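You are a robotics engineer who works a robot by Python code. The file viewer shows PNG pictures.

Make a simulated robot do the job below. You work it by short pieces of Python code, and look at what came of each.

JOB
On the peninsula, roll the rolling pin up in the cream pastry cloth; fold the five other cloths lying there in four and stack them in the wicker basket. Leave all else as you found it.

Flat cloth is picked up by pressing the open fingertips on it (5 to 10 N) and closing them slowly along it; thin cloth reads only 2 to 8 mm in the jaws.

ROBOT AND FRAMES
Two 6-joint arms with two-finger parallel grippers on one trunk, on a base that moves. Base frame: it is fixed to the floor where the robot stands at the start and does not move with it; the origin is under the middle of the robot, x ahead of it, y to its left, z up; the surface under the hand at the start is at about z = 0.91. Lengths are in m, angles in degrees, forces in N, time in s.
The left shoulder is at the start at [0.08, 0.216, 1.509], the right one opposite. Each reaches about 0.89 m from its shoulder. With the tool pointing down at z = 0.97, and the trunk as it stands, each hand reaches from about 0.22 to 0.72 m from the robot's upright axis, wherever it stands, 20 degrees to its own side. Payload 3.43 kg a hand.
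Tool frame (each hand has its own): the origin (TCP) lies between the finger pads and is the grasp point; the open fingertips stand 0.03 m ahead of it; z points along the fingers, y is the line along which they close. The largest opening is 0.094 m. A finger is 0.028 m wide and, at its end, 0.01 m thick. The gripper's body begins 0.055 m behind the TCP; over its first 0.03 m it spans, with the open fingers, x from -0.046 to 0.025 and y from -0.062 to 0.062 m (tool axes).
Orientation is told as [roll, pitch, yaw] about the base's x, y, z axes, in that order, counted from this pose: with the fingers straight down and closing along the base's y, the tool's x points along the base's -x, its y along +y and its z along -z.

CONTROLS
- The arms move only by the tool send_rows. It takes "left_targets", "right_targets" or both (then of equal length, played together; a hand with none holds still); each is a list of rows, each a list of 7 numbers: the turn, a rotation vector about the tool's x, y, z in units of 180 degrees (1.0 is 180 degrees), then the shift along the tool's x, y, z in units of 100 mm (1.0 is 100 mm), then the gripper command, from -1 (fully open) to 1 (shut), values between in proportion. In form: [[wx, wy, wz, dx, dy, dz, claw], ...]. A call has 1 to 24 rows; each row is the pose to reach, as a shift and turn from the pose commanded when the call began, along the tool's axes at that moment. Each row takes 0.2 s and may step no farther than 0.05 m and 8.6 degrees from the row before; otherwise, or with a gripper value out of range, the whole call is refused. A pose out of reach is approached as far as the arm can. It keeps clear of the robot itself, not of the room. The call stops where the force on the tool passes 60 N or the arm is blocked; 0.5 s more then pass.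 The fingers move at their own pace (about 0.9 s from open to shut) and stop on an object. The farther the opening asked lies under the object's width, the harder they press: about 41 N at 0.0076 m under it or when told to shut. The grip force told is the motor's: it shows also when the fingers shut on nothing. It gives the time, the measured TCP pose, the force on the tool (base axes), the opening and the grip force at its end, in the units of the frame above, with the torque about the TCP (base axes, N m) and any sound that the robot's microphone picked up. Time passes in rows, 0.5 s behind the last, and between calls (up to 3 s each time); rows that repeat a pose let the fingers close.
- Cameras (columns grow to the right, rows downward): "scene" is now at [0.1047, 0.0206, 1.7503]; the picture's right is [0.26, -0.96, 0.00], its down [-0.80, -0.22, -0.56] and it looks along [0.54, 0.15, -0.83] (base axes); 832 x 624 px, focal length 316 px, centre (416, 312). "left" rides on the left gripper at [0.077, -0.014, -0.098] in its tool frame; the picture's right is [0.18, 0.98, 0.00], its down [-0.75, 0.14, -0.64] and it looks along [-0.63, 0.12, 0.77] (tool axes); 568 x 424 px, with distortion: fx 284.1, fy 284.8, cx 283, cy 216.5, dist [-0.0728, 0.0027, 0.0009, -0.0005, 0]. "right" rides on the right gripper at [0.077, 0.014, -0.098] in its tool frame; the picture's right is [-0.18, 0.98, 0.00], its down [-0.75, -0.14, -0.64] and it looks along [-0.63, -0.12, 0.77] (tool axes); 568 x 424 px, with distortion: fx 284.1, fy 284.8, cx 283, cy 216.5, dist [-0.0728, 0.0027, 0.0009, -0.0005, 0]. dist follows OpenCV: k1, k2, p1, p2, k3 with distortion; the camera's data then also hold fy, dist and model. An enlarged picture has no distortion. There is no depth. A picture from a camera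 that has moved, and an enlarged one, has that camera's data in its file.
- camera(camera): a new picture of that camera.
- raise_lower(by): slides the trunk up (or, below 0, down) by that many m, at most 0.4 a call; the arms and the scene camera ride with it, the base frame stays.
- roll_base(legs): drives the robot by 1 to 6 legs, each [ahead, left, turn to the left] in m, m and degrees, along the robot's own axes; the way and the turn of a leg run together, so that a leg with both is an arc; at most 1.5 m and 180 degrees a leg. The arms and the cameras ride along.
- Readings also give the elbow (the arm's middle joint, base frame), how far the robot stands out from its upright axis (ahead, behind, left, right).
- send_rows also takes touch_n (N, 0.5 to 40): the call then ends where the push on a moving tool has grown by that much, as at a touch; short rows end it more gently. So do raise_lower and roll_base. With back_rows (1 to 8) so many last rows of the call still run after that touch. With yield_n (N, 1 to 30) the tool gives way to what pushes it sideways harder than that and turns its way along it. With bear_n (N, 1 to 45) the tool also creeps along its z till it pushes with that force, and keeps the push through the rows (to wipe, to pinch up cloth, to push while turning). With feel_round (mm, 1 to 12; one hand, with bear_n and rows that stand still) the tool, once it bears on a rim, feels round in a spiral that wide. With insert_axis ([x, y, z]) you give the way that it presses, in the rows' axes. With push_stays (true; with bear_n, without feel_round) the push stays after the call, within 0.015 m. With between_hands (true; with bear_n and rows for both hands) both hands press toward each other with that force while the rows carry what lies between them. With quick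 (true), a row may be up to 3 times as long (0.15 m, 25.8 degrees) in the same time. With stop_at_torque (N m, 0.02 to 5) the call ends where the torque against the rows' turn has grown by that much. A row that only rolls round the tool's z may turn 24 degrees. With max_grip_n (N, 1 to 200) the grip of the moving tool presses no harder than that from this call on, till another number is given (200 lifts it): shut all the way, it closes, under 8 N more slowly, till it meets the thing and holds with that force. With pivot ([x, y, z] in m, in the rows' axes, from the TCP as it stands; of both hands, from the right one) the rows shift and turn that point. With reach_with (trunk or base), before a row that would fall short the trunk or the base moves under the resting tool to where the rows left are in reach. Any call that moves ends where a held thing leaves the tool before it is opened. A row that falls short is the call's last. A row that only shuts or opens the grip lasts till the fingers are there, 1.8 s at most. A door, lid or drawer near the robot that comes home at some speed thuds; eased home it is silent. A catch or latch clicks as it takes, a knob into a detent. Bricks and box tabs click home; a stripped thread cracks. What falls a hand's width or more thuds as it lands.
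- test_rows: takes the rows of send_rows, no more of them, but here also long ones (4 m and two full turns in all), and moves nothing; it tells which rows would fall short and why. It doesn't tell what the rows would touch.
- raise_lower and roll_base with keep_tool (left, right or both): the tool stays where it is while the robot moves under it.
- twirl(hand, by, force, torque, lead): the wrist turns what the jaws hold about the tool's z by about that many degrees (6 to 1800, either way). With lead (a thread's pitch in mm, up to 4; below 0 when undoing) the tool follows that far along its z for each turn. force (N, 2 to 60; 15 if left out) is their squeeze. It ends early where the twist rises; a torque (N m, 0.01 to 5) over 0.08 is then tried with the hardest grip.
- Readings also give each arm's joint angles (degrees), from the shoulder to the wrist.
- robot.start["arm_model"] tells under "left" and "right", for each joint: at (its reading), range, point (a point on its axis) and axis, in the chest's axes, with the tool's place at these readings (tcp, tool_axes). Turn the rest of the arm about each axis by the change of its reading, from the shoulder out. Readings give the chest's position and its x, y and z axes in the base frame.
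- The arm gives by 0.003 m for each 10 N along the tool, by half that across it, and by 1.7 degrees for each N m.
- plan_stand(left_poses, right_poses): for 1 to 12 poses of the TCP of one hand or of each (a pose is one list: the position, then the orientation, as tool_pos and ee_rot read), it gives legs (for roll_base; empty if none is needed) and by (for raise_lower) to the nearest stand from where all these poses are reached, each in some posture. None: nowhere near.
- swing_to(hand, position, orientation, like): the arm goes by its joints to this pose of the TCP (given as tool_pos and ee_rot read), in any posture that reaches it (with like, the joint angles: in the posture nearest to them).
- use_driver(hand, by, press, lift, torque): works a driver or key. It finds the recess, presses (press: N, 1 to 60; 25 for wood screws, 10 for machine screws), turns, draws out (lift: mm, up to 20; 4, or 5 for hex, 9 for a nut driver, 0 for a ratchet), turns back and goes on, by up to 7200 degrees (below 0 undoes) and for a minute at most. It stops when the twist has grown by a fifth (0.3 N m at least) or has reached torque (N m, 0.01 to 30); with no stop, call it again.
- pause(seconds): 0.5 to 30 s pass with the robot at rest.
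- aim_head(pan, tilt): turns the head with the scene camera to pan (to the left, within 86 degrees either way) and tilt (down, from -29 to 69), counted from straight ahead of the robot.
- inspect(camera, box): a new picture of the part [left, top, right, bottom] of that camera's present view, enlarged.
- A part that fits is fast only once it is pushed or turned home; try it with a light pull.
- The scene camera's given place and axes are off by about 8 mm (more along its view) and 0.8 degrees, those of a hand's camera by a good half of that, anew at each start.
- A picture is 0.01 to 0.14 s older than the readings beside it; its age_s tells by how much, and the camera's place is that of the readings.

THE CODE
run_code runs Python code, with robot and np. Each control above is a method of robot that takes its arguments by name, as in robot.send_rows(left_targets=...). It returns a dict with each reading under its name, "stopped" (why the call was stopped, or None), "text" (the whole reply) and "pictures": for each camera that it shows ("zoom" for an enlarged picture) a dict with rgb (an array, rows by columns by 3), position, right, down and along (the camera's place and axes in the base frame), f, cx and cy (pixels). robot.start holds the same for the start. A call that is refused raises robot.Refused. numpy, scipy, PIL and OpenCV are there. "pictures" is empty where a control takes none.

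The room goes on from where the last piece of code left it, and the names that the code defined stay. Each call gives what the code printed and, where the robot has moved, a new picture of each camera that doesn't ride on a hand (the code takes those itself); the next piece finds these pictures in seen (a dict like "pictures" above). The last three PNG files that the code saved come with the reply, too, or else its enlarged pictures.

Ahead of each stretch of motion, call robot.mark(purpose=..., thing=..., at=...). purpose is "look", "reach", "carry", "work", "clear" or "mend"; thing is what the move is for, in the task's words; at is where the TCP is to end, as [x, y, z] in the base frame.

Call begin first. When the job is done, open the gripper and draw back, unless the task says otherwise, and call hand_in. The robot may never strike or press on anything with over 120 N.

Request:
begin()

```text
The code runs in /workdir/runs/start0.
time: 0.0
left_tool_pos: [0.5299, 0.6423, 1.117]
left_ee_rot: [0.0, 0.0, 0.1]
left_wrist_force: [0.0, 0.0, 0.0]
left_moment: [0.0, 0.0, 0.0]
left_finger_gap: 0.094
left_grip_force: 0.0
left_joint angles: [43.5, 49.8, 0.0, 50.4, 0.0, -100.2, -43.4]
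left_elbow: [0.298, 0.423, 1.303]
right_tool_pos: [0.4537, -0.1843, 1.0472]
right_ee_rot: [0.0, 0.0, 0.1]
right_wrist_force: [0.0, 0.0, 0.0]
right_moment: [0.0, 0.0, 0.0]
right_finger_gap: 0.094
right_grip_force: 0.0
right_joint angles: [-4.8, 5.5, 0.0, 109.6, 0.0, -115.1, 4.7]
right_elbow: [0.151, -0.21, 1.151]
trunk travel left (down, up): [-0.84, 0.0]
robot x, y, heading: [-0.0024, -0.0039, -0.2]
stands out: [0.58, 0.33, 0.7, 0.3]
chest position: [0.0004, 0.0002, 1.5084]
chest axes: [[1.0, 0.0, -0.0002], [0.0, 1.0, -0.0001], [0.0002, 0.0001, 1.0]]
head pan, tilt: [15.3, 55.9]
at 0 s; pictures: scene
```

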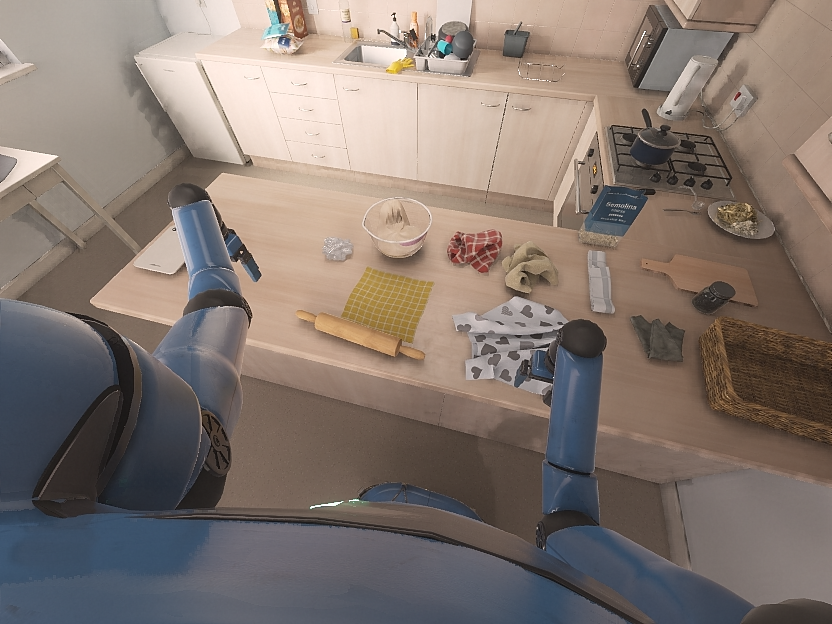

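```python
print(robot.start.keys())
print({k:(v if k!='rgb' else v.shape) for k,v in robot.start['pictures']['scene'].items()})
print(robot.start['arm_model'])
from PIL import Image
def save(p,name):
    Image.fromarray(p['rgb']).save(name)
r=robot.inspect(camera='scene',box=[280,180,520,380]); save(r['pictures']['zoom'],'a.png')
print({k:(v if k!='rgb' else v.shape) for k,v in r['pictures']['zoom'].items()})
r=robot.inspect(camera='scene',box=[430,200,700,410]); save(r['pictures']['zoom'],'b.png')
r=robot.inspect(camera='scene',box=[570,180,832,460]); save(r['pictures']['zoom'],'c.png')
```

```text
dict_keys(['stopped', 'text', 'time', 'left_tool_pos', 'left_ee_rot', 'left_wrist_force', 'left_moment', 'left_finger_gap', 'left_grip_force', 'left_joint angles', 'left_elbow', 'right_tool_pos', 'right_ee_rot', 'right_wrist_force', 'right_moment', 'right_finger_gap', 'right_grip_force', 'right_joint angles', 'right_elbow', 'trunk travel left (down, up)', 'robot x, y, heading', 'stands out', 'chest position', 'chest axes', 'head pan, tilt', 'pictures', 'arm_model'])
{'position': array([0.1047, 0.0206, 1.7503]), 'right': array([ 0.2643, -0.9645,  0.    ]), 'down': array([-0.7984, -0.2188, -0.561 ]), 'along': array([ 0.5411,  0.1482, -0.8278]), 'f': 316.3, 'cx': 416.0, 'cy': 312.0, 'age_s': 0.1, 'rgb': (624, 832, 3)}
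{'left': {'at': [43.5, 49.78, 0.0, 50.38, 0.03, -100.16, -43.44], 'range': [[-107.0, 107.0], [-66.0, 124.0], [0.0, 0.0], [2.0, 147.0], [-164.0, 164.0], [-115.0, 115.0], [-172.0, 172.0]], 'point': [[0.0796, 0.2155, 0.1021], [0.0796, 0.2155, 0.0003], [0.1399, 0.2726, -0.0699], [0.2978, 0.4224, -0.2055], [0.3751, 0.4958, -0.224], [0.5292, 0.6421, -0.1858], [0.5293, 0.6421, -0.2558]], 'axis': [[-0.0002, -0.0001, 1.0], [0.6884, -0.7254, 0.0001], [0.0, 0.0, 0.0], [0.6884, -0.7254, 0.0001], [-0.714, -0.6776, -0.1765], [0.6883, -0.7254, 0.0006], [-0.0005, 0.0003, 1.0]], 'slides': [False, False, False, False, False, False, False], 'tcp': [0.5293, 0.642, -0.3908], 'tool_axes': [[-1.0, -0.001, -0.0005], [-0.001, 1.0, -0.0003], [0.0005, -0.0003, -1.0]]}, 'right': {'at': [-4.77, 5.46, 0.0, 109.63, 0.02, -115.08, 4.71], 'range': [[-107.0, 107.0], [-66.0, 124.0], [0.0, 0.0], [2.0, 147.0], [-164.0, 164.0], [-115.0, 115.0], [-172.0, 172.0]], 'point': [[0.0796, -0.2158, 0.1021], [0.0796, -0.2158, 0.0002], [0.09, -0.2149, -0.108], [0.1508, -0.2098, -0.3571], [0.2582, -0.2009, -0.3475], [0.453, -0.1846, -0.2559], [0.4531, -0.1846, -0.3259]], 'axis': [[0.0002, 0.0001, -1.0], [0.0832, -0.9965, -0.0001], [0.0, 0.0, 0.0], [0.0832, -0.9965, -0.0001], [0.9024, 0.0753, 0.4242], [0.0833, -0.9965, -0.0003], [0.0003, 0.0004, -1.0]], 'slides': [False, False, False, False, False, False, False], 'tcp': [0.4531, -0.1845, -0.4609], 'tool_axes': [[-1.0, -0.0011, -0.0003], [-0.0011, 1.0, 0.0004], [0.0003, 0.0004, -1.0]]}}
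{'position': array([0.1047, 0.0206, 1.7503]), 'right': array([ 0.2643, -0.9645,  0.    ]), 'down': array([-0.7984, -0.2188, -0.561 ]), 'along': array([ 0.5411,  0.1482, -0.8278]), 'f': 987.0, 'cx': 465.9, 'cy': 411.8, 'age_s': 0.1, 'rgb': (624, 832, 3)}
at 0 s; pictures: a.png, b.png, c.png
```

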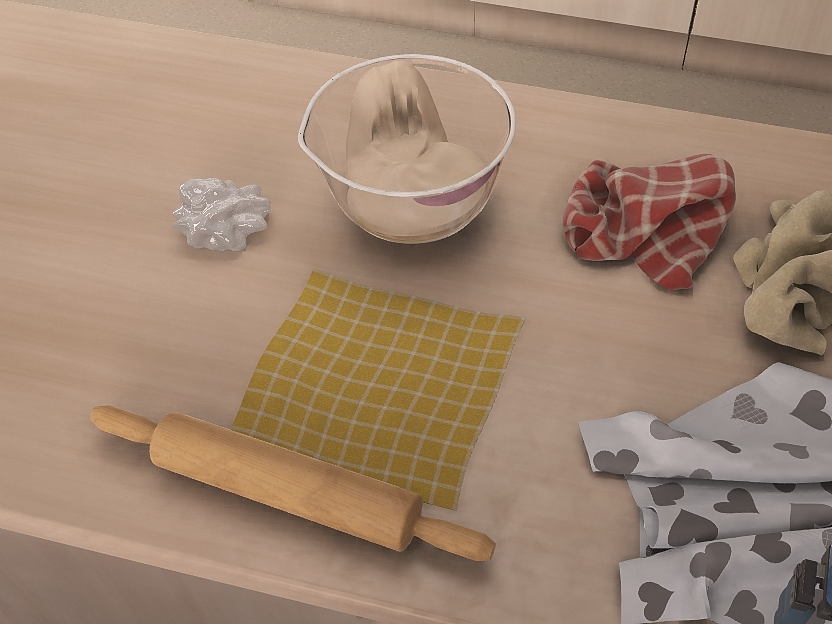

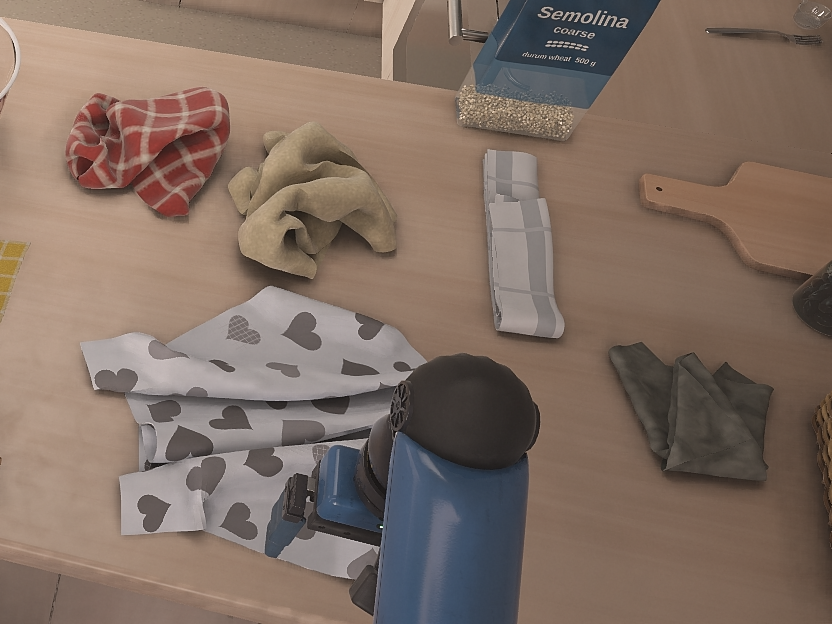

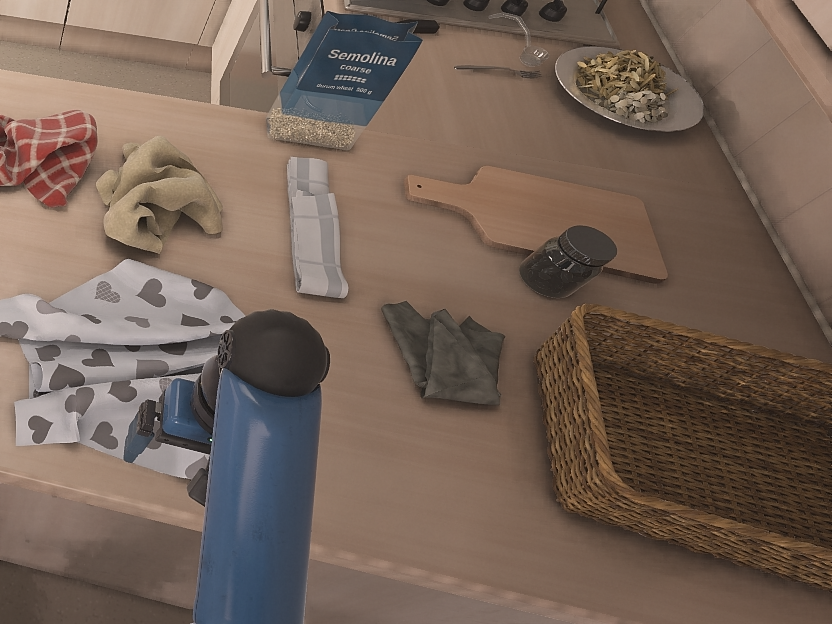

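```python
import cv2, numpy as np
from PIL import Image, ImageDraw
from scipy.spatial.transform import Rotation as R
np.set_printoptions(precision=4,suppress=True)
ZT=0.91
def px2w(p,u,v,z=None):
    z=ZT if z is None else z
    if 'dist' in p and p.get('dist') is not None:
        K=np.array([[p['f'],0,p['cx']],[0,p.get('fy',p['f']),p['cy']],[0,0,1]])
        x,y=cv2.undistortPoints(np.array([[[u,v]]],float),K,np.array(p['dist'],float))[0,0]
    else:
        x=(u-p['cx'])/p['f']; y=(v-p['cy'])/p.get('fy',p['f'])
    d=np.array(p['along'])+x*np.array(p['right'])+y*np.array(p['down'])
    o=np.array(p['position'])
    return o+d*(z-o[2])/d[2]
def ray(p,u,v):
    a=px2w(p,u,v,0.0); o=np.array(p['position']); d=a-o
    return o,d/np.linalg.norm(d)
def w2px(p,P):
    P=np.asarray(P,float); d=P-np.array(p['position'])
    zc=d@np.array(p['along']); x=d@np.array(p['right'])/zc; y=d@np.array(p['down'])/zc
    if 'dist' in p and p.get('dist') is not None:
        k1,k2,p1,p2,k3=p['dist']; r2=x*x+y*y; s=1+k1*r2+k2*r2*r2+k3*r2**3
        bad=r2>3.5
        x,y=x*s+2*p1*x*y+p2*(r2+2*x*x), y*s+p1*(r2+2*y*y)+2*p2*x*y
        x=np.where(bad,-1e3,x)
    u=p['cx']+p['f']*x; v=p['cy']+p.get('fy',p['f'])*y
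    u=np.where(zc>0,u,-1e4)
    return np.stack([u,v],-1)
def ortho(p,x0,x1,y0,y1,z=None,res=0.001,grid=0.05,name=None):
    z=ZT if z is None else z
    xs=np.arange(x1,x0,-res); ys=np.arange(y1,y0,-res)
    X,Y=np.meshgrid(xs,ys,indexing='ij')
    uv=w2px(p,np.stack([X,Y,np.full_like(X,z)],-1)).astype(np.float32)
    im=cv2.remap(p['rgb'],uv[...,0],uv[...,1],cv2.INTER_CUBIC)
    if grid:
        im=im.copy(); ov=im.copy()
        for g in np.arange(np.ceil(x0/grid)*grid,x1,grid):
            r=int(round((x1-g)/res)); cv2.line(ov,(0,r),(im.shape[1],r),(0,255,255),1)
        for g in np.arange(np.ceil(y0/grid)*grid,y1,grid):
            c=int(round((y1-g)/res)); cv2.line(ov,(c,0),(c,im.shape[0]),(0,255,255),1)
        im=cv2.addWeighted(ov,0.25,im,0.75,0)
        for g in np.arange(np.ceil(x0/grid)*grid,x1,grid):
            r=int(round((x1-g)/res)); cv2.putText(im,'%.2f'%g,(0,r-2),0,0.35,(255,255,0),1)
        for g in np.arange(np.ceil(y0/grid)*grid,y1,grid):
            c=int(round((y1-g)/res)); cv2.putText(im,'%.2f'%g,(c+1,10),0,0.33,(255,255,0),1)
    if name: Image.fromarray(im).save(name)
    return im
p=robot.camera(camera='scene')['pictures']['scene']
ortho(p,0.2,1.1,-1.0,0.9,res=0.0013,grid=0.1,name='a.png')
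pl=robot.camera(camera='left')['pictures']['left']; save(pl,'b.png')
pr=robot.camera(camera='right')['pictures']['right']; save(pr,'c.png')
print({k:(v if k!='rgb' else v.shape) for k,v in pr.items()})
```

```text
{'position': array([ 0.378 , -0.1702,  1.145 ]), 'right': array([ 0.1836,  0.983 , -0.0001]), 'down': array([ 0.7535, -0.1406,  0.6422]), 'along': array([ 0.6313, -0.118 , -0.7665]), 'f': 284.1, 'cx': 283.0, 'cy': 216.5, 'fy': 284.8, 'dist': array([-0.0728,  0.0027,  0.0009, -0.0005,  0.    ]), 'model': 'radial', 'age_s': 0.085, 'rgb': (424, 568, 3)}
at 0 s; pictures: a.png, b.png, c.png
```

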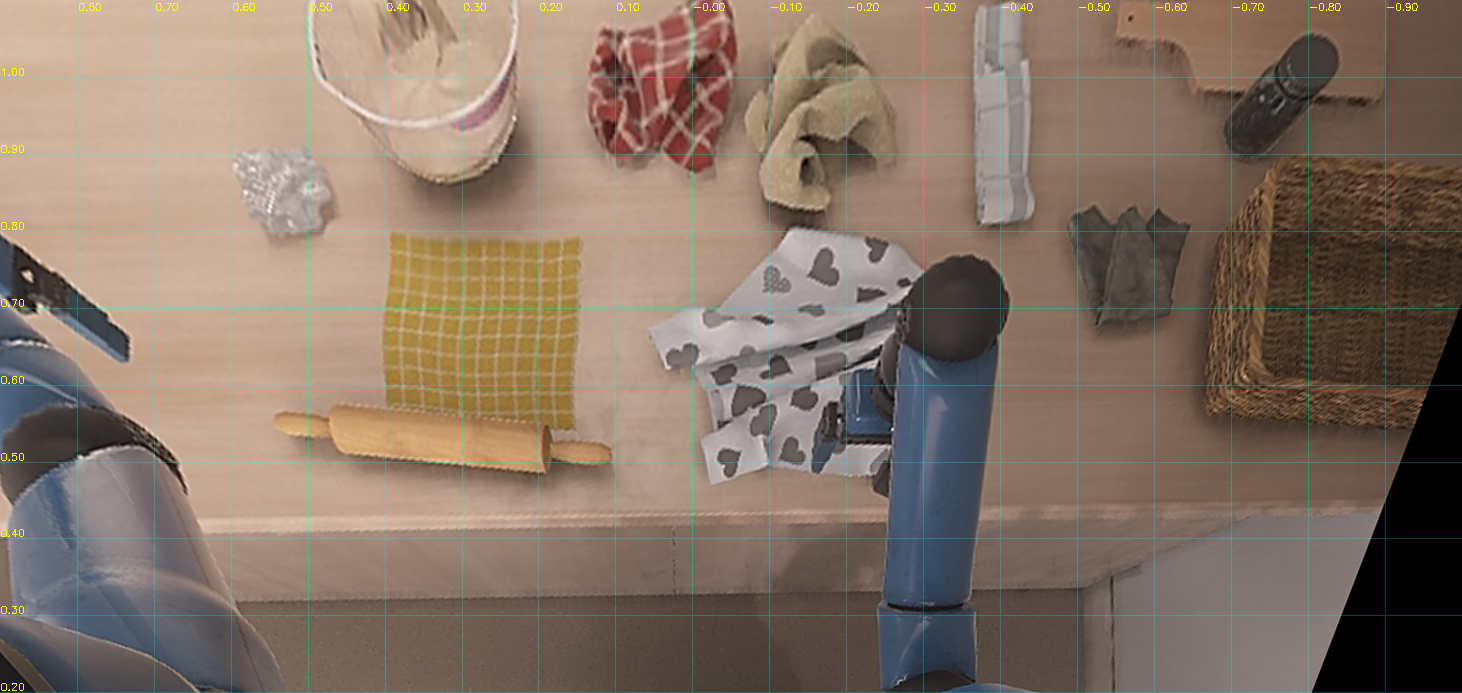

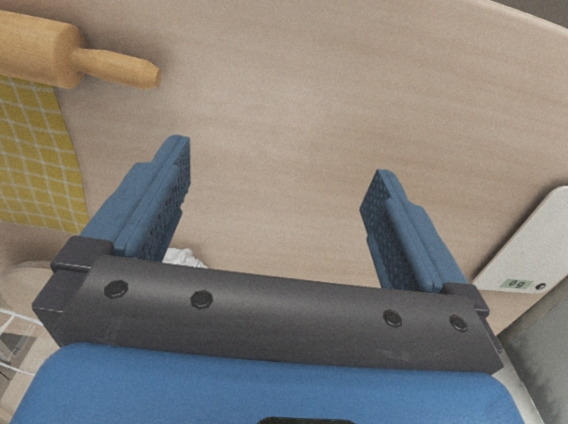

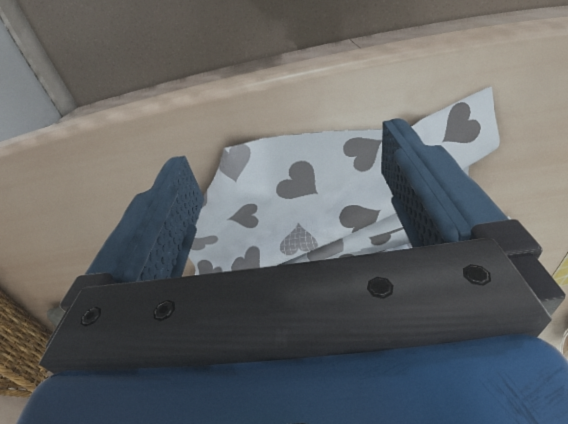

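```python
import time
def zoom(box,name=None,cam='scene'):
    z=robot.inspect(camera=cam,box=[int(b) for b in box])['pictures']['zoom']
    if name: save(z,name)
    return z
zc0=zoom([470,220,590,310],'a.png')
zoom([80,160,360,370],'b.png')
ortho(p,0.3,1.3,0.0,1.4,res=0.0013,grid=0.1,name='c.png')
print(px2w(p,440,421,0),px2w(p,440,421,0.1),px2w(p,245,377,0), px2w(p,445,388),px2w(p,90,301),px2w(p,221,173))
```

```text
[0.595  0.0199 0.    ] [0.567 0.02  0.1  ] [0.5392 1.1799 0.    ] [0.4307 0.0269 0.91  ] [0.4129 1.216  0.91  ] [1.1586 1.2334 0.91  ]
at 0 s; pictures: a.png, b.png, c.png
```

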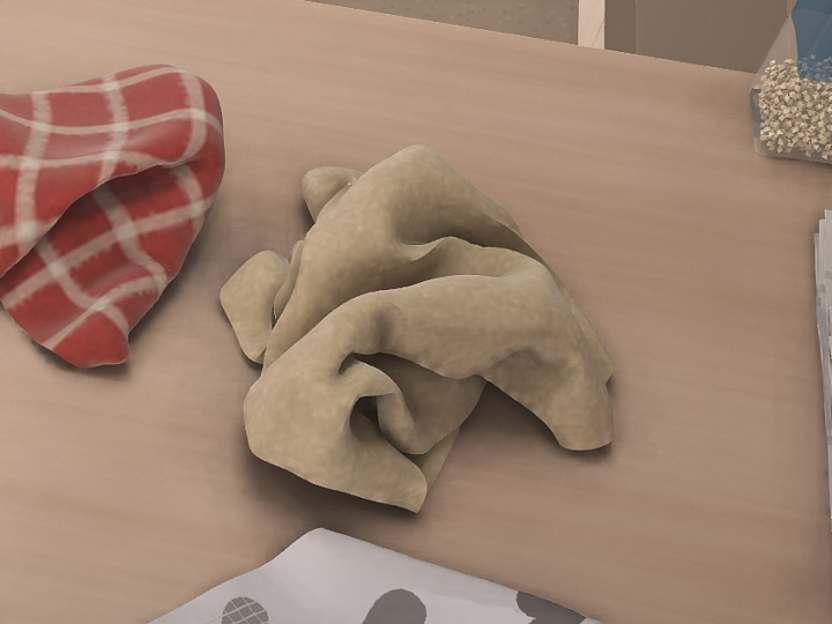

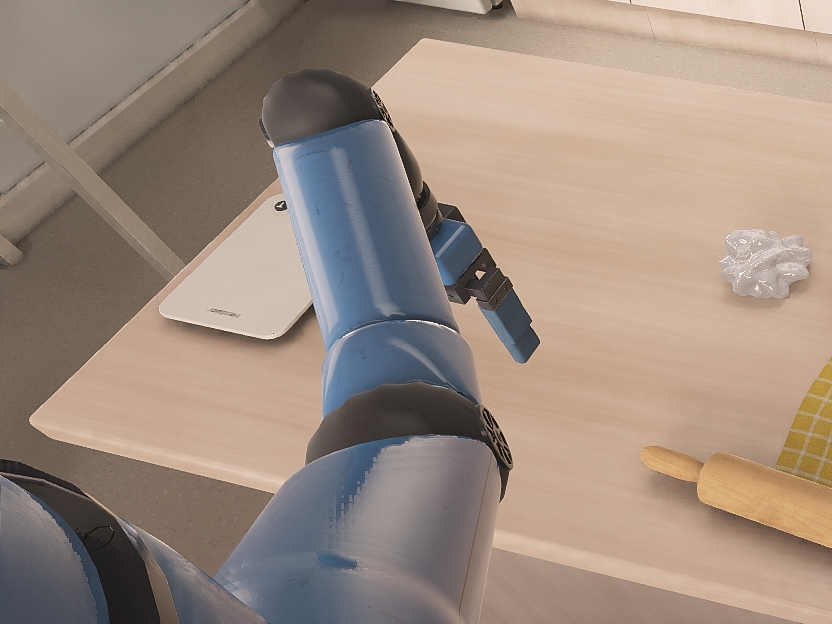

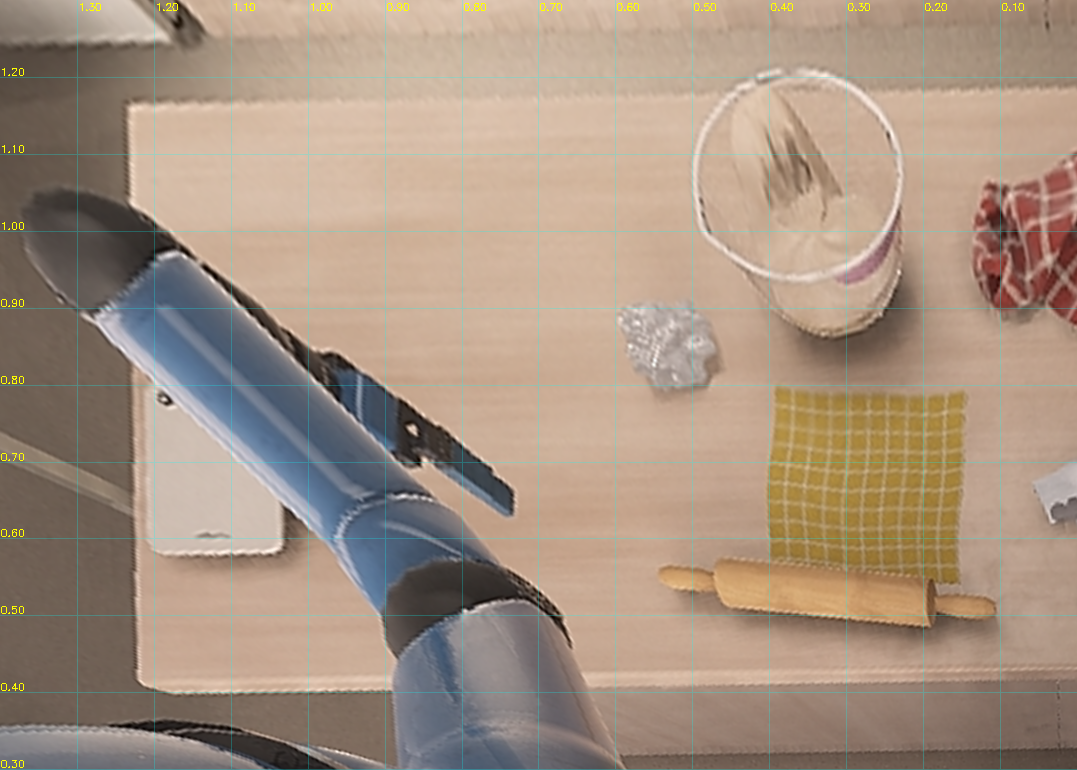

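```python
from scipy.spatial.transform import Slerp
from scipy.optimize import least_squares
R0=np.diag([-1.,1,-1])
def Rm(e): return R.from_euler('xyz',e,degrees=True).as_matrix()@R0
def eul(M): return R.from_matrix(M@R0.T).as_euler('xyz',degrees=True)
def Rzy(z,y):
    z=np.array(z,float); z/=np.linalg.norm(z); y=np.array(y,float); y-=z*(y@z); y/=np.linalg.norm(y)
    return np.column_stack([np.cross(y,z),y,z])
S=dict(robot.start); GR={'left':-1.0,'right':-1.0}
def upd(r):
    for k,v in r.items():
        if k!='pictures': S[k]=v
    return r
def pos(h): return np.array(S[h+'_tool_pos'],float)
def rot(h): return Rm(S[h+'_ee_rot'])
def g_of(w): return float(np.clip(1-2*w/0.094,-1,1))
def st(r=None,hs=('left','right')):
    if r is not None and r.get('stopped'): print('STOPPED:',r['stopped'])
    for h in hs: print(h[0],pos(h),np.array(S[h+'_ee_rot']),'F',S[h+'_wrist_force'],'gap',S[h+'_finger_gap'],'gf',S[h+'_grip_force'],'q',S[h+'_joint angles'])
    print('t',S['time'],'base',S['robot x, y, heading'],'chest',S['chest position'])
    if r is not None:
        for l in r['text'].split('\n'):
            if ':' not in l or not any(l.startswith(k) for k in robot.start.keys()):
                if l.strip(): print('  >',l)
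AM=robot.start['arm_model']
def fk(h,q,chest=None,full=False):
    m=AM[h]; M=np.eye(3); t=np.zeros(3); pts=[]
    for i in range(7):
        a=np.array(m['axis'][i]); pt=np.array(m['point'][i]); pts.append(M@pt+t)
        if np.linalg.norm(a)<0.5: continue
        Ri=R.from_rotvec(a/np.linalg.norm(a)*np.radians(q[i]-m['at'][i])).as_matrix()
        t=t+M@(pt-Ri@pt); M=M@Ri
    cp,cA=chest if chest is not None else (np.array(S['chest position']),np.array(S['chest axes']).T)
    P=cA@(M@np.array(m['tcp'])+t)+cp; Mo=cA@M@np.array(m['tool_axes']).T
    if full: return P,Mo,[cA@x+cp for x in pts]
    return P,Mo
def chest_at(x,y,z=1.5084,hd=0): return (np.array([x,y,z]),R.from_euler('z',hd,degrees=True).as_matrix())
IDX=[0,1,3,4,5,6]
def ik(h,P,M,q0=None,chest=None):
    q0=np.array(S[h+'_joint angles'] if q0 is None else q0,float)
    rg=np.array(AM[h]['range'])[IDX]
    def f(x):
        q=np.zeros(7); q[IDX]=x; a,b=fk(h,q,chest)
        return np.r_[(a-P),0.2*R.from_matrix(b@M.T).as_rotvec()]
    s=least_squares(f,np.clip(q0[IDX],rg[:,0]+.01,rg[:,1]-.01),bounds=(rg[:,0],rg[:,1]),x_scale=50,max_nfev=60)
    q=np.zeros(7); q[IDX]=s.x
    return q,np.linalg.norm(s.fun)
def asM(o): 
    o=np.array(o,float); return o if o.shape==(3,3) else Rm(o)
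def plan(wps,v=0.04,w=7.5,start=None,rnd=0.0):
    """wps: {hand:[(pos,orient,grip or None),...]}, same number per hand. Returns {hand:[(P,M,g)...]}"""
    hs=list(wps); n=len(wps[hs[0]])
    cur={h:(pos(h),rot(h),GR[h]) if start is None else start[h] for h in hs}
    out={h:[] for h in hs}; p0={h:cur[h] for h in hs}
    for i in range(n):
        nx={}; k=1; vv=v[i] if hasattr(v,'__len__') else v
        for h in hs:
            P,o,g=wps[h][i]
            P=cur[h][0] if P is None else np.array(P,float); M=cur[h][1] if o is None else asM(o); g=cur[h][2] if g is None else g
            nx[h]=(P,M,g)
            k=max(k,int(np.ceil(np.linalg.norm(P-cur[h][0])/vv-1e-6)),int(np.ceil(np.degrees(R.from_matrix(M@cur[h][1].T).magnitude())/w-1e-6)))
        for h in hs:
            a,b=cur[h],nx[h]; rv=R.from_matrix(b[1]@a[1].T).as_rotvec()
            for j in range(1,k+1):
                s=j/k; out[h].append((a[0]+(b[0]-a[0])*s,R.from_rotvec(rv*s).as_matrix()@a[1],a[2]+(b[2]-a[2])*s))
        cur=nx
    return out
def check(tr,chest=None,verbose=True,q0=None):
    ok=True
    for h in tr:
        q=np.array(S[h+'_joint angles'] if q0 is None else q0[h],float); worst=0; jump=0; ez=9
        for i,(P,M,g) in enumerate(tr[h]):
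            q2,e=ik(h,P,M,q,chest); 
            if i or q0 is None: jump=max(jump,np.abs(q2-q).max())
            q=q2
            if e>worst: worst=e; wi=(i,q.round())
            ez=min(ez,fk(h,q,chest,True)[2][3][2])
        if verbose: print('check',h,len(tr[h]),'rows err %.4f jump %.0f elbow z %.2f'%(worst,jump,ez),'end q',q.round(), wi if worst>0.002 else '')
        ok&=worst<0.004 and jump<45
    return ok
def rows_of(P0,M0,seq):
    return [[*map(float,R.from_matrix(M0.T@M).as_rotvec()/np.pi),*map(float,M0.T@(P-P0)*10),float(np.clip(g,-1,1))] for P,M,g in seq]
def run(tr,**kw):
    hs=list(tr); n=len(tr[hs[0]]); base={h:(pos(h),rot(h)) for h in hs}
    nc=int(np.ceil(n/24)); sz=int(np.ceil(n/nc))
    for i in range(0,n,sz):
        a={h+'_targets':rows_of(*base[h],tr[h][i:i+sz]) for h in hs}
        r=upd(robot.send_rows(**a,**kw))
        for h in hs:
            last=tr[h][i:i+sz][-1]; base[h]=last[:2]; GR[h]=last[2]
        if r['stopped']: break
    return r
def go(v=0.04,w=7.5,chk=True,kw={},**wps):
    tr=plan(wps,v,w)
    if chk and not check(tr,verbose=False):
        check(tr); raise Exception('not reachable')
    return run(tr,**kw)
def cam(c='scene',name=None):
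    q=robot.camera(camera=c)['pictures'][c]
    if name: save(q,name)
    return q
def tri(*obs):
    A=np.zeros((3,3)); b=np.zeros(3); rs=[ray(*o) for o in obs]
    for o,d in rs:
        N=np.eye(3)-np.outer(d,d); A+=N; b+=N@o
    P=np.linalg.solve(A,b)
    return P,[round(float(np.linalg.norm(np.cross(P-o,d))),4) for o,d in rs]
print(fk('left',S['left_joint angles']))
p_start=p
zr0=zoom([430,210,520,285],'a.png'); zs0=zoom([550,240,660,325],'b.png'); zg0=zoom([610,300,705,372],'c.png')
```

```text
(array([0.5296, 0.6423, 1.1178]), array([[-1.    , -0.0018, -0.0001],
       [-0.0018,  1.    , -0.    ],
       [ 0.0001, -0.    , -1.    ]]))
at 0 s; pictures: a.png, b.png, c.png
```

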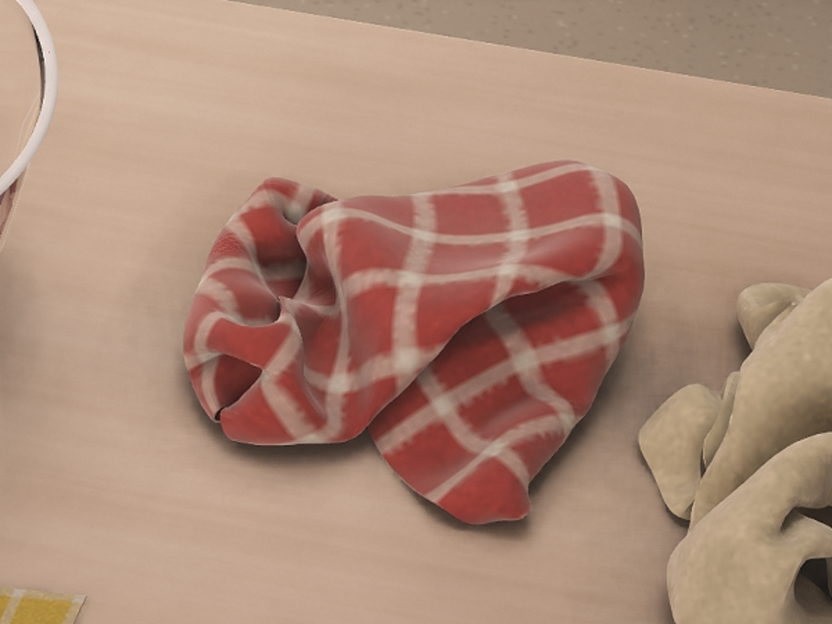

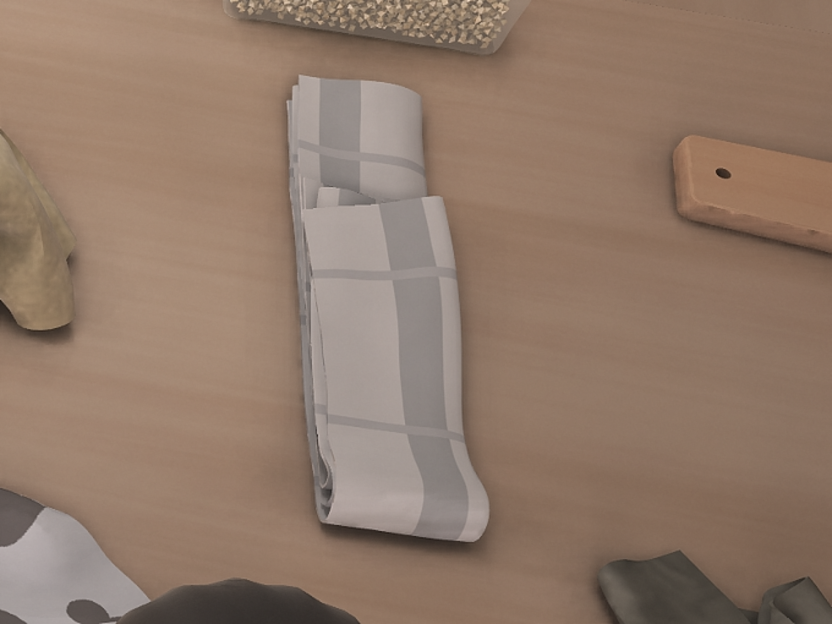

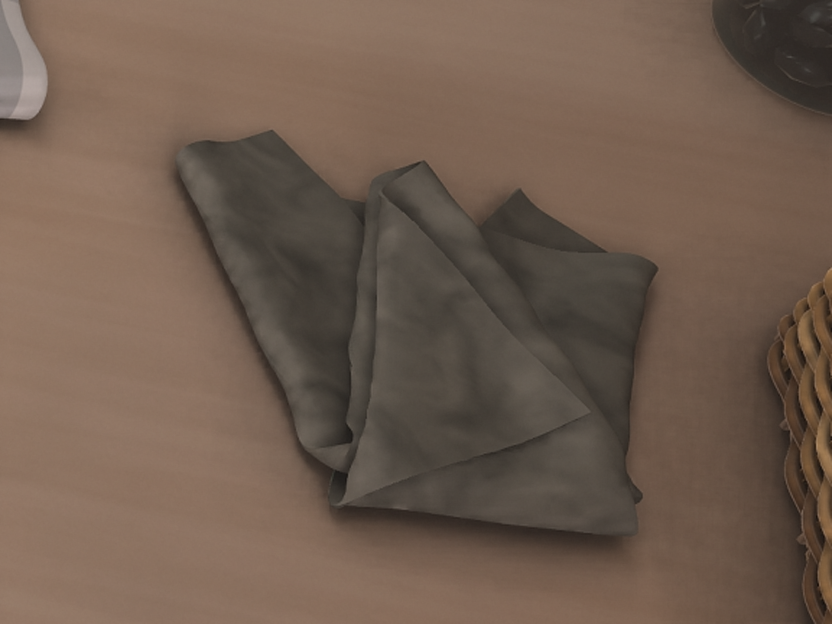

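```python
robot.mark(purpose='reach',thing='cream pastry cloth',at=[0.86,-0.16,0.96])
r=upd(robot.roll_base(legs=[[0.17,0,0]])); st(r)
r=upd(robot.aim_head(pan=0,tilt=54)); 
p=cam()
def zw(P,size,name=None,c='scene'):
    q=cam(c); P=np.array(P,float)
    if len(P)==2: P=np.r_[P,ZT]
    u,v=w2px(q,P); s=size*q['f']/((P-q['position'])@q['along'])/2
    H,W=q['rgb'].shape[:2]
    l,t,rr,b=u-s*4/3,v-s,u+s*4/3,v+s
    return zoom([max(l,0),max(t,0),min(rr,W),min(b,H)],name,c)
zc1=zw([0.93,-0.16,0.93],0.27,'a.png')
```

```text
l [0.7025 0.6413 1.1161] [0.  0.1 0. ] F [1.8, -0.8, -1.0] gap 0.094 gf 0.0 q [43.5, 49.8, 0.0, 50.3, 0.0, -100.2, -43.4]
r [ 0.6249 -0.1852  1.0464] [0.  0.1 0. ] F [1.7, 1.9, -1.7] gap 0.094 gf 0.1 q [-4.8, 5.5, 0.0, 109.6, 0.0, -115.1, 4.7]
t 2.1 base [0.1658, -0.0007, -0.1] chest [0.1727, -0.0, 1.5084]
at 3 s; pictures: scene, a.png
```

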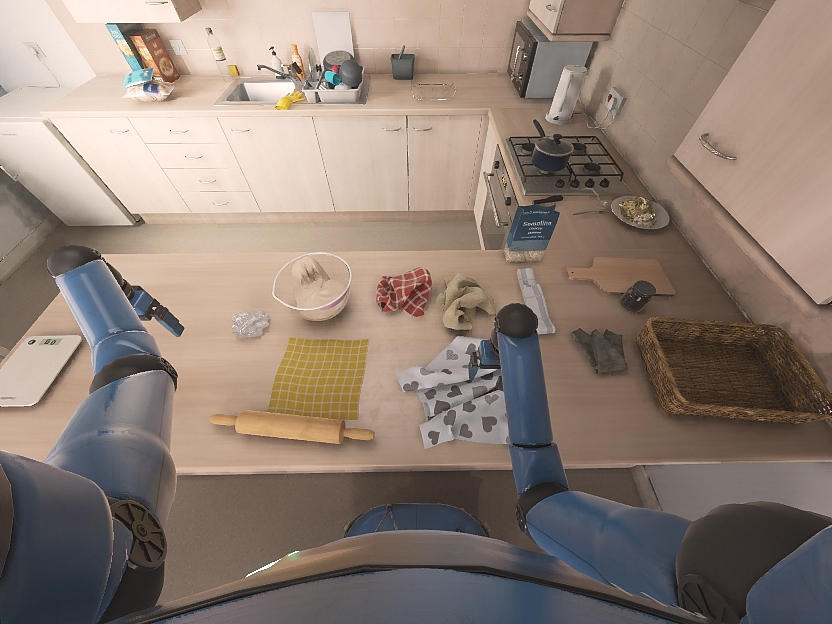

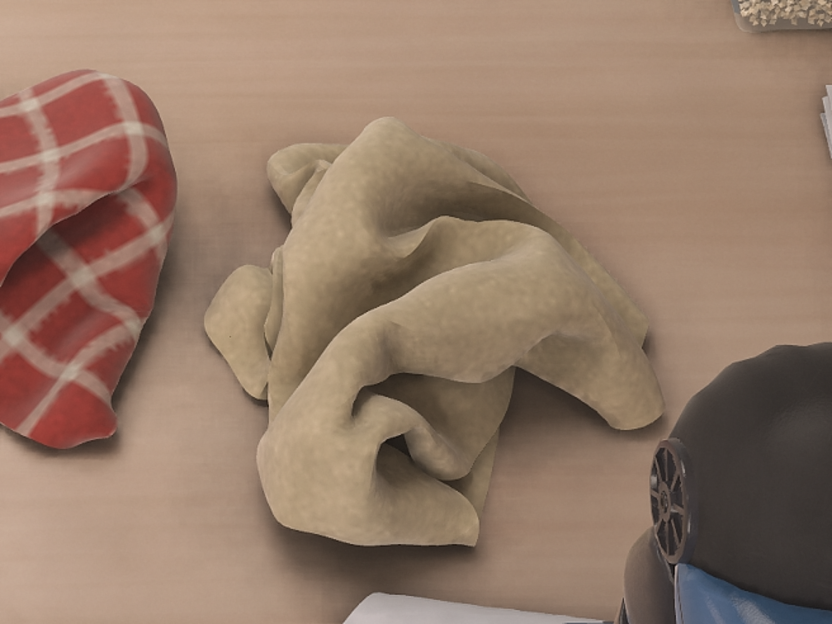

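```python
for a,b in [((418,512),(474,546)),((585,450),(635,430)),((418,146),(385,117)),((440,238),(440,217)),((612,375),(649,333)),((352,353),(365,388)),((364,397),(388,440))]:
    print(tri((zc0,*a),(zc1,*b)))
zw([0.85,-0.17,0.92],0.12,'a.png')
zw([0.92,-0.24,0.92],0.12,'b.png')
ortho(p,0.35,1.25,-1.3,0.3,res=0.0013,grid=0.1,name='c.png');
```

```text
(array([ 0.8152, -0.1734,  0.9221]), [0.0014, 0.0014])
(array([ 0.8702, -0.2467,  0.9271]), [0.0018, 0.0018])
(array([ 1.001 , -0.1448,  0.979 ]), [0.0007, 0.0007])
(array([ 0.9613, -0.166 ,  0.9584]), [0.001, 0.001])
(array([ 0.9202, -0.2584,  0.9295]), [0.0009, 0.0009])
(array([ 0.8558, -0.1253,  0.9761]), [0.0006, 0.0006])
(array([ 0.8305, -0.1328,  0.9756]), [0.0008, 0.0008])
at 3 s; pictures: a.png, b.png, c.png
```

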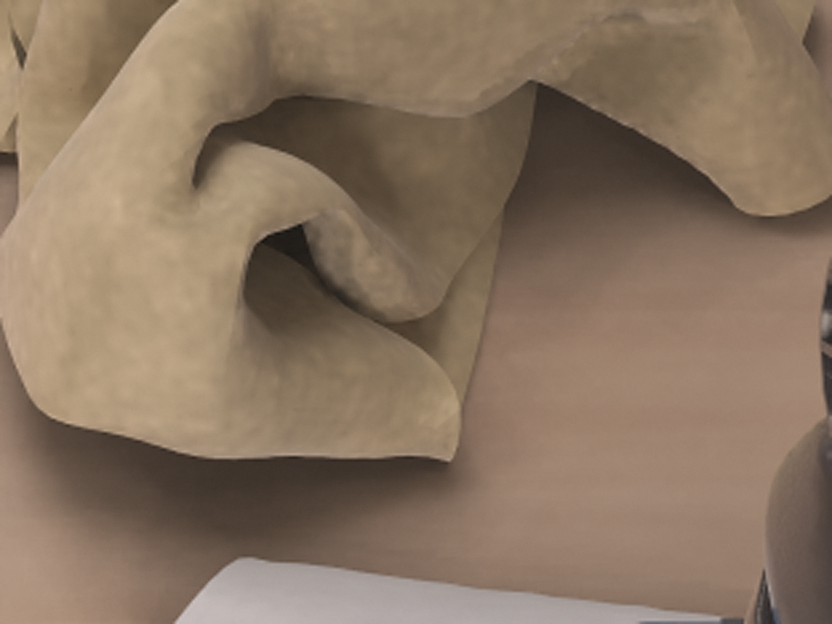

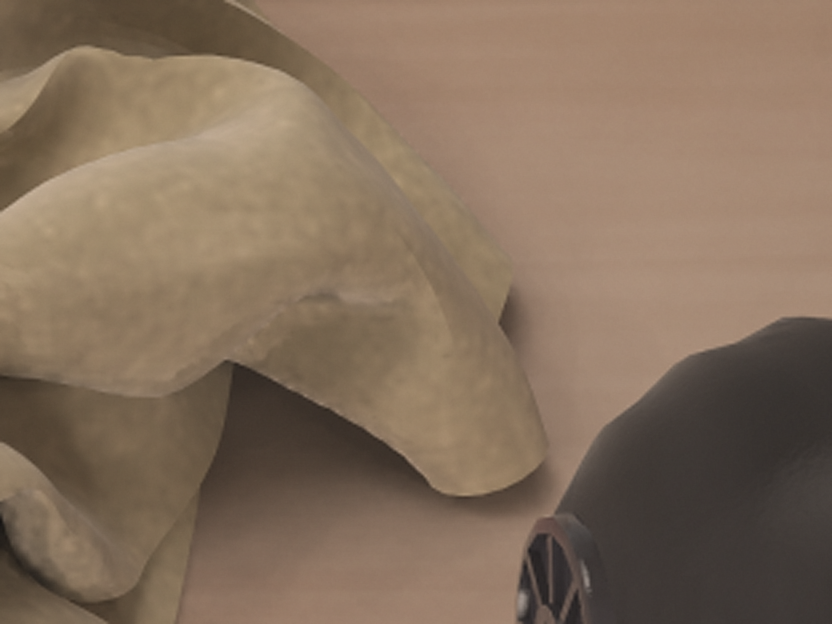

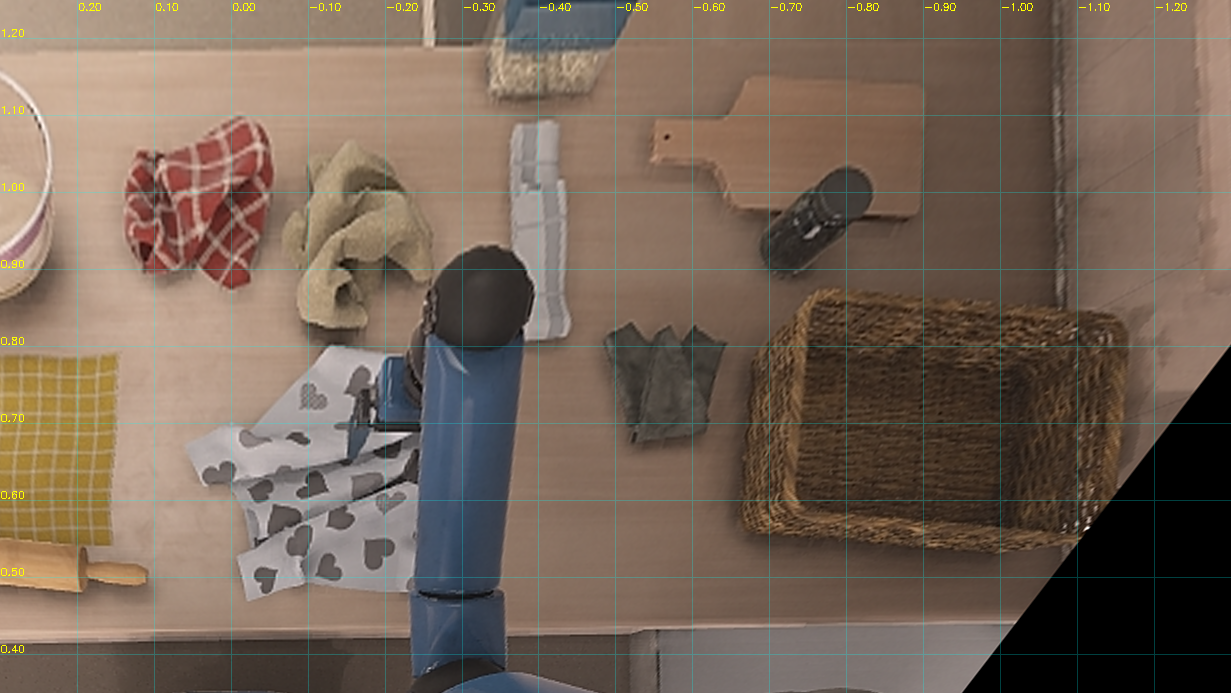

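```python
# analytic range in the arm plane
L1=np.hypot(np.hypot(0.1508-0.0796,0.006),0.3573); L2=np.hypot(np.hypot(0.453-0.1508,0.0252),0.1012)
print(L1,L2)
for pitch in (0,-20,-45,-90):
  for dz in (0.2,0.3,0.4,0.47,0.52,0.57):
    ok=[]
    q=np.array([0,20,0,80,0,-100,0.])
    for rr in np.arange(0.1,0.92,0.04):
        q2,e=ik('right',np.array([0.0796+rr,-0.2158,1.5084-dz]),Rm([0,pitch,0]),np.array([0,20,0,80,0,-70,0.]),chest_at(0,0))
        if e<0.002: ok.append(round(rr,2))
    print(pitch,'below shoulder',dz,'z(top)=%.2f'%(1.509-dz),(min(ok),max(ok)) if ok else None)
def tips(h):
    P,M=pos(h),rot(h); g=S[h+'_finger_gap']/2
    return np.array([P+M@[sx*0.014,sy*(g+d),0.03] for sy in(-1,1) for sx in (-1,1) for d in (0,0.01)])
def draw(q,pts,name,col=(255,0,0)):
    im=q['rgb'].copy()
    for u,v in w2px(q,np.array(pts)): cv2.circle(im,(int(round(u)),int(round(v))),2,col,-1)
    Image.fromarray(im).save(name)
zl=zw(pos('left'),0.16); draw(zl,tips('left'),'a.png')
zr=zw(pos('right'),0.16); draw(zr,tips('right'),'b.png')
pr=cam('right'); draw(pr,tips('right'),'c.png')
```

```text
0.3643744365347273 0.3196894117733648
0 below shoulder 0.2 z(top)=1.31 (np.float64(0.66), np.float64(0.66))
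0 below shoulder 0.3 z(top)=1.21 (np.float64(0.62), np.float64(0.66))
0 below shoulder 0.4 z(top)=1.11 (np.float64(0.54), np.float64(0.62))
0 below shoulder 0.47 z(top)=1.04 (np.float64(0.1), np.float64(0.62))
0 below shoulder 0.52 z(top)=0.99 (np.float64(0.1), np.float64(0.58))
0 below shoulder 0.57 z(top)=0.94 (np.float64(0.1), np.float64(0.58))
-20 below shoulder 0.2 z(top)=1.31 (np.float64(0.62), np.float64(0.74))
-20 below shoulder 0.3 z(top)=1.21 (np.float64(0.54), np.float64(0.74))
-20 below shoulder 0.4 z(top)=1.11 (np.float64(0.26), np.float64(0.7))
-20 below shoulder 0.47 z(top)=1.04 (np.float64(0.1), np.float64(0.66))
-20 below shoulder 0.52 z(top)=0.99 (np.float64(0.1), np.float64(0.66))
-20 below shoulder 0.57 z(top)=0.94 (np.float64(0.1), np.float64(0.62))
-45 below shoulder 0.2 z(top)=1.31 (np.float64(0.42), np.float64(0.82))
-45 below shoulder 0.3 z(top)=1.21 (np.float64(0.38), np.float64(0.78))
-45 below shoulder 0.4 z(top)=1.11 (np.float64(0.22), np.float64(0.78))
-45 below shoulder 0.47 z(top)=1.04 (np.float64(0.14), np.float64(0.74))
-45 below shoulder 0.52 z(top)=0.99 (np.float64(0.1), np.float64(0.7))
-45 below shoulder 0.57 z(top)=0.94 (np.float64(0.1), np.float64(0.66))
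-90 below shoulder 0.2 z(top)=1.31 (np.float64(0.38), np.float64(0.86))
-90 below shoulder 0.3 z(top)=1.21 (np.float64(0.22), np.float64(0.82))
-90 below shoulder 0.4 z(top)=1.11 (np.float64(0.14), np.float64(0.74))
-90 below shoulder 0.47 z(top)=1.04 (np.float64(0.1), np.float64(0.7))
-90 below shoulder 0.52 z(top)=0.99 (np.float64(0.1), np.float64(0.62))
-90 below shoulder 0.57 z(top)=0.94 (np.float64(0.1), np.float64(0.58))
at 3 s; pictures: a.png, b.png, c.png
```

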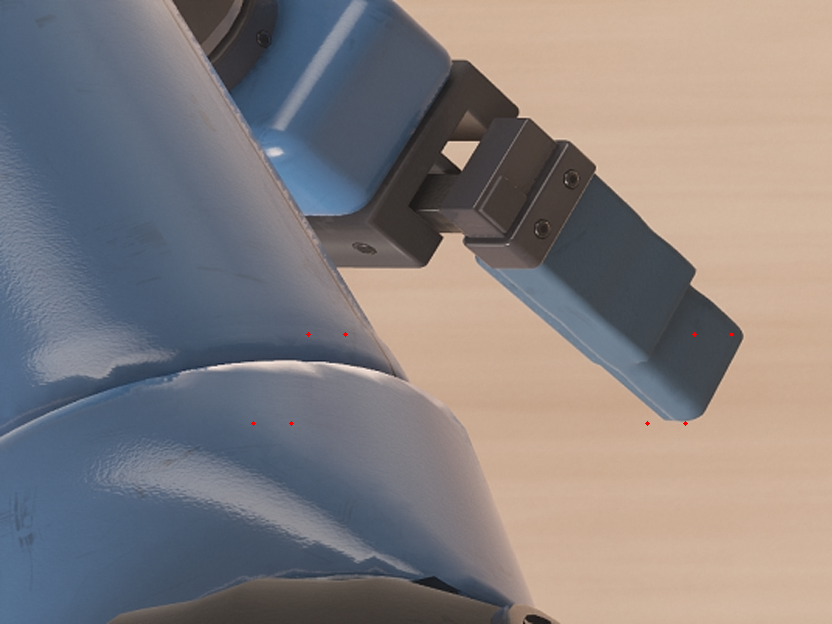

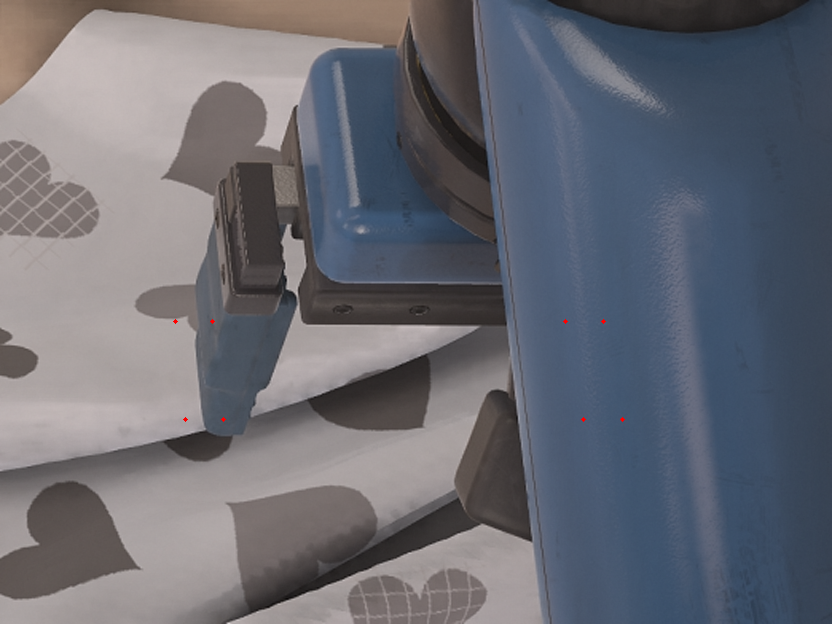

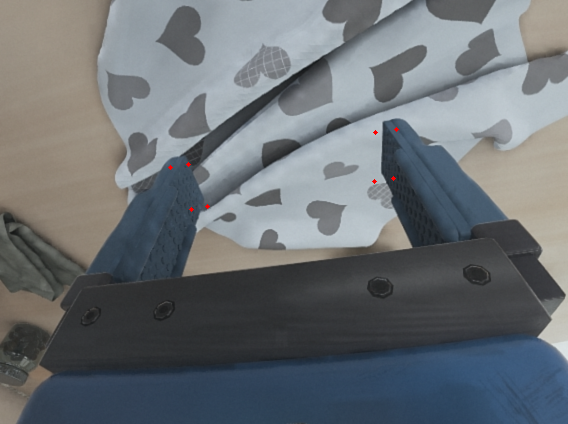

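```python
def O(yaw=0,tilt=0,az=0):
    """closing line yawed by yaw, then fingers leaned by tilt toward horizontal direction az"""
    ax=np.array([np.sin(np.radians(az)),-np.cos(np.radians(az)),0])
    return R.from_rotvec(ax*np.radians(tilt)).as_matrix()@Rm([0,0,yaw])
print(O(90,20))
robot.mark(purpose='reach',thing='cream pastry cloth',at=[0.82,-0.16,0.95])
r=go(right=[([0.79,-0.175,1.035],O(90,15),g_of(0.07))]); st(r,['right'])
pr=cam('right','a.png')
zh=zoom([150,40,420,240],'b.png','right')
```

```text
[[-0.     -0.9397  0.342 ]
 [-1.      0.      0.    ]
 [-0.     -0.342  -0.9397]]
r [ 0.7903 -0.1749  1.035 ] [-15.    0.   90.2] F [-0.5, 0.2, -1.3] gap 0.07 gf 0.1 q [-4.9, 22.5, 0.0, 82.4, -1.2, -89.9, -85.6]
t 6.2 base [0.1653, -0.0007, -0.1] chest [0.1704, 0.0001, 1.5084]
  > right joints allow a turn about the tool's z of: [250.0, -80.0]
at 6 s; pictures: scene, a.png, b.png
```

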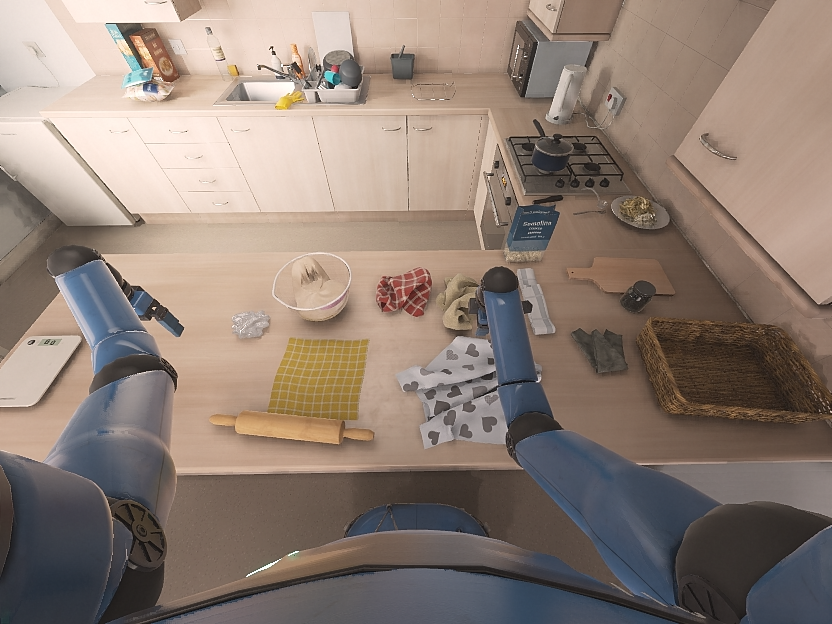

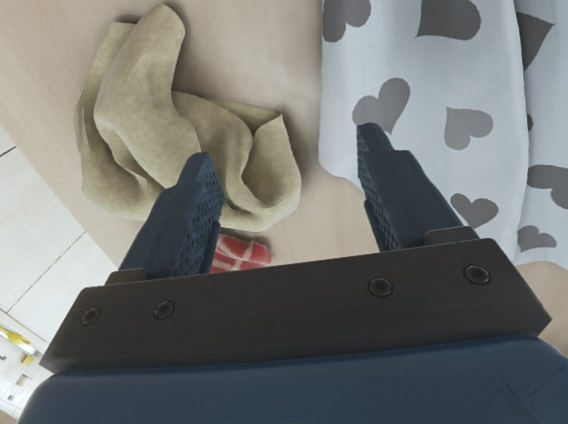

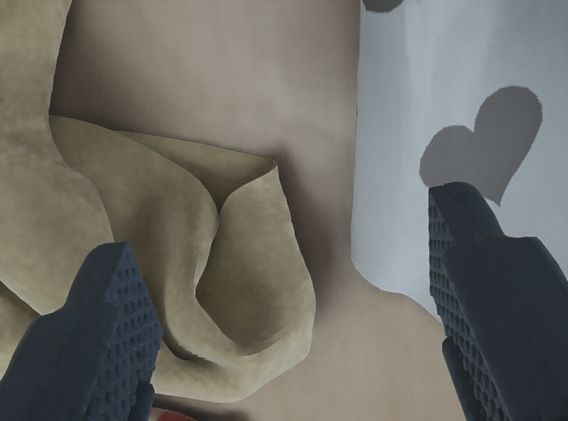

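```python
print(tri((zh,275,160),(zc1,474,546)),tri((zh,275,160),(zc0,418,512)))
zoom([225,85,325,160],'a.png','right')
zoom([60,0,260,150],'b.png','right')
print(px2w(pr,325,163), px2w(p_start,516,296))
```

```text
(array([ 0.8258, -0.1741,  0.9089]), [0.0019, 0.0019]) (array([ 0.8245, -0.176 ,  0.9134]), [0.0019, 0.0019])
[ 0.7961 -0.1245  0.91  ] [ 0.8038 -0.1325  0.91  ]
at 6 s; pictures: a.png, b.png
```

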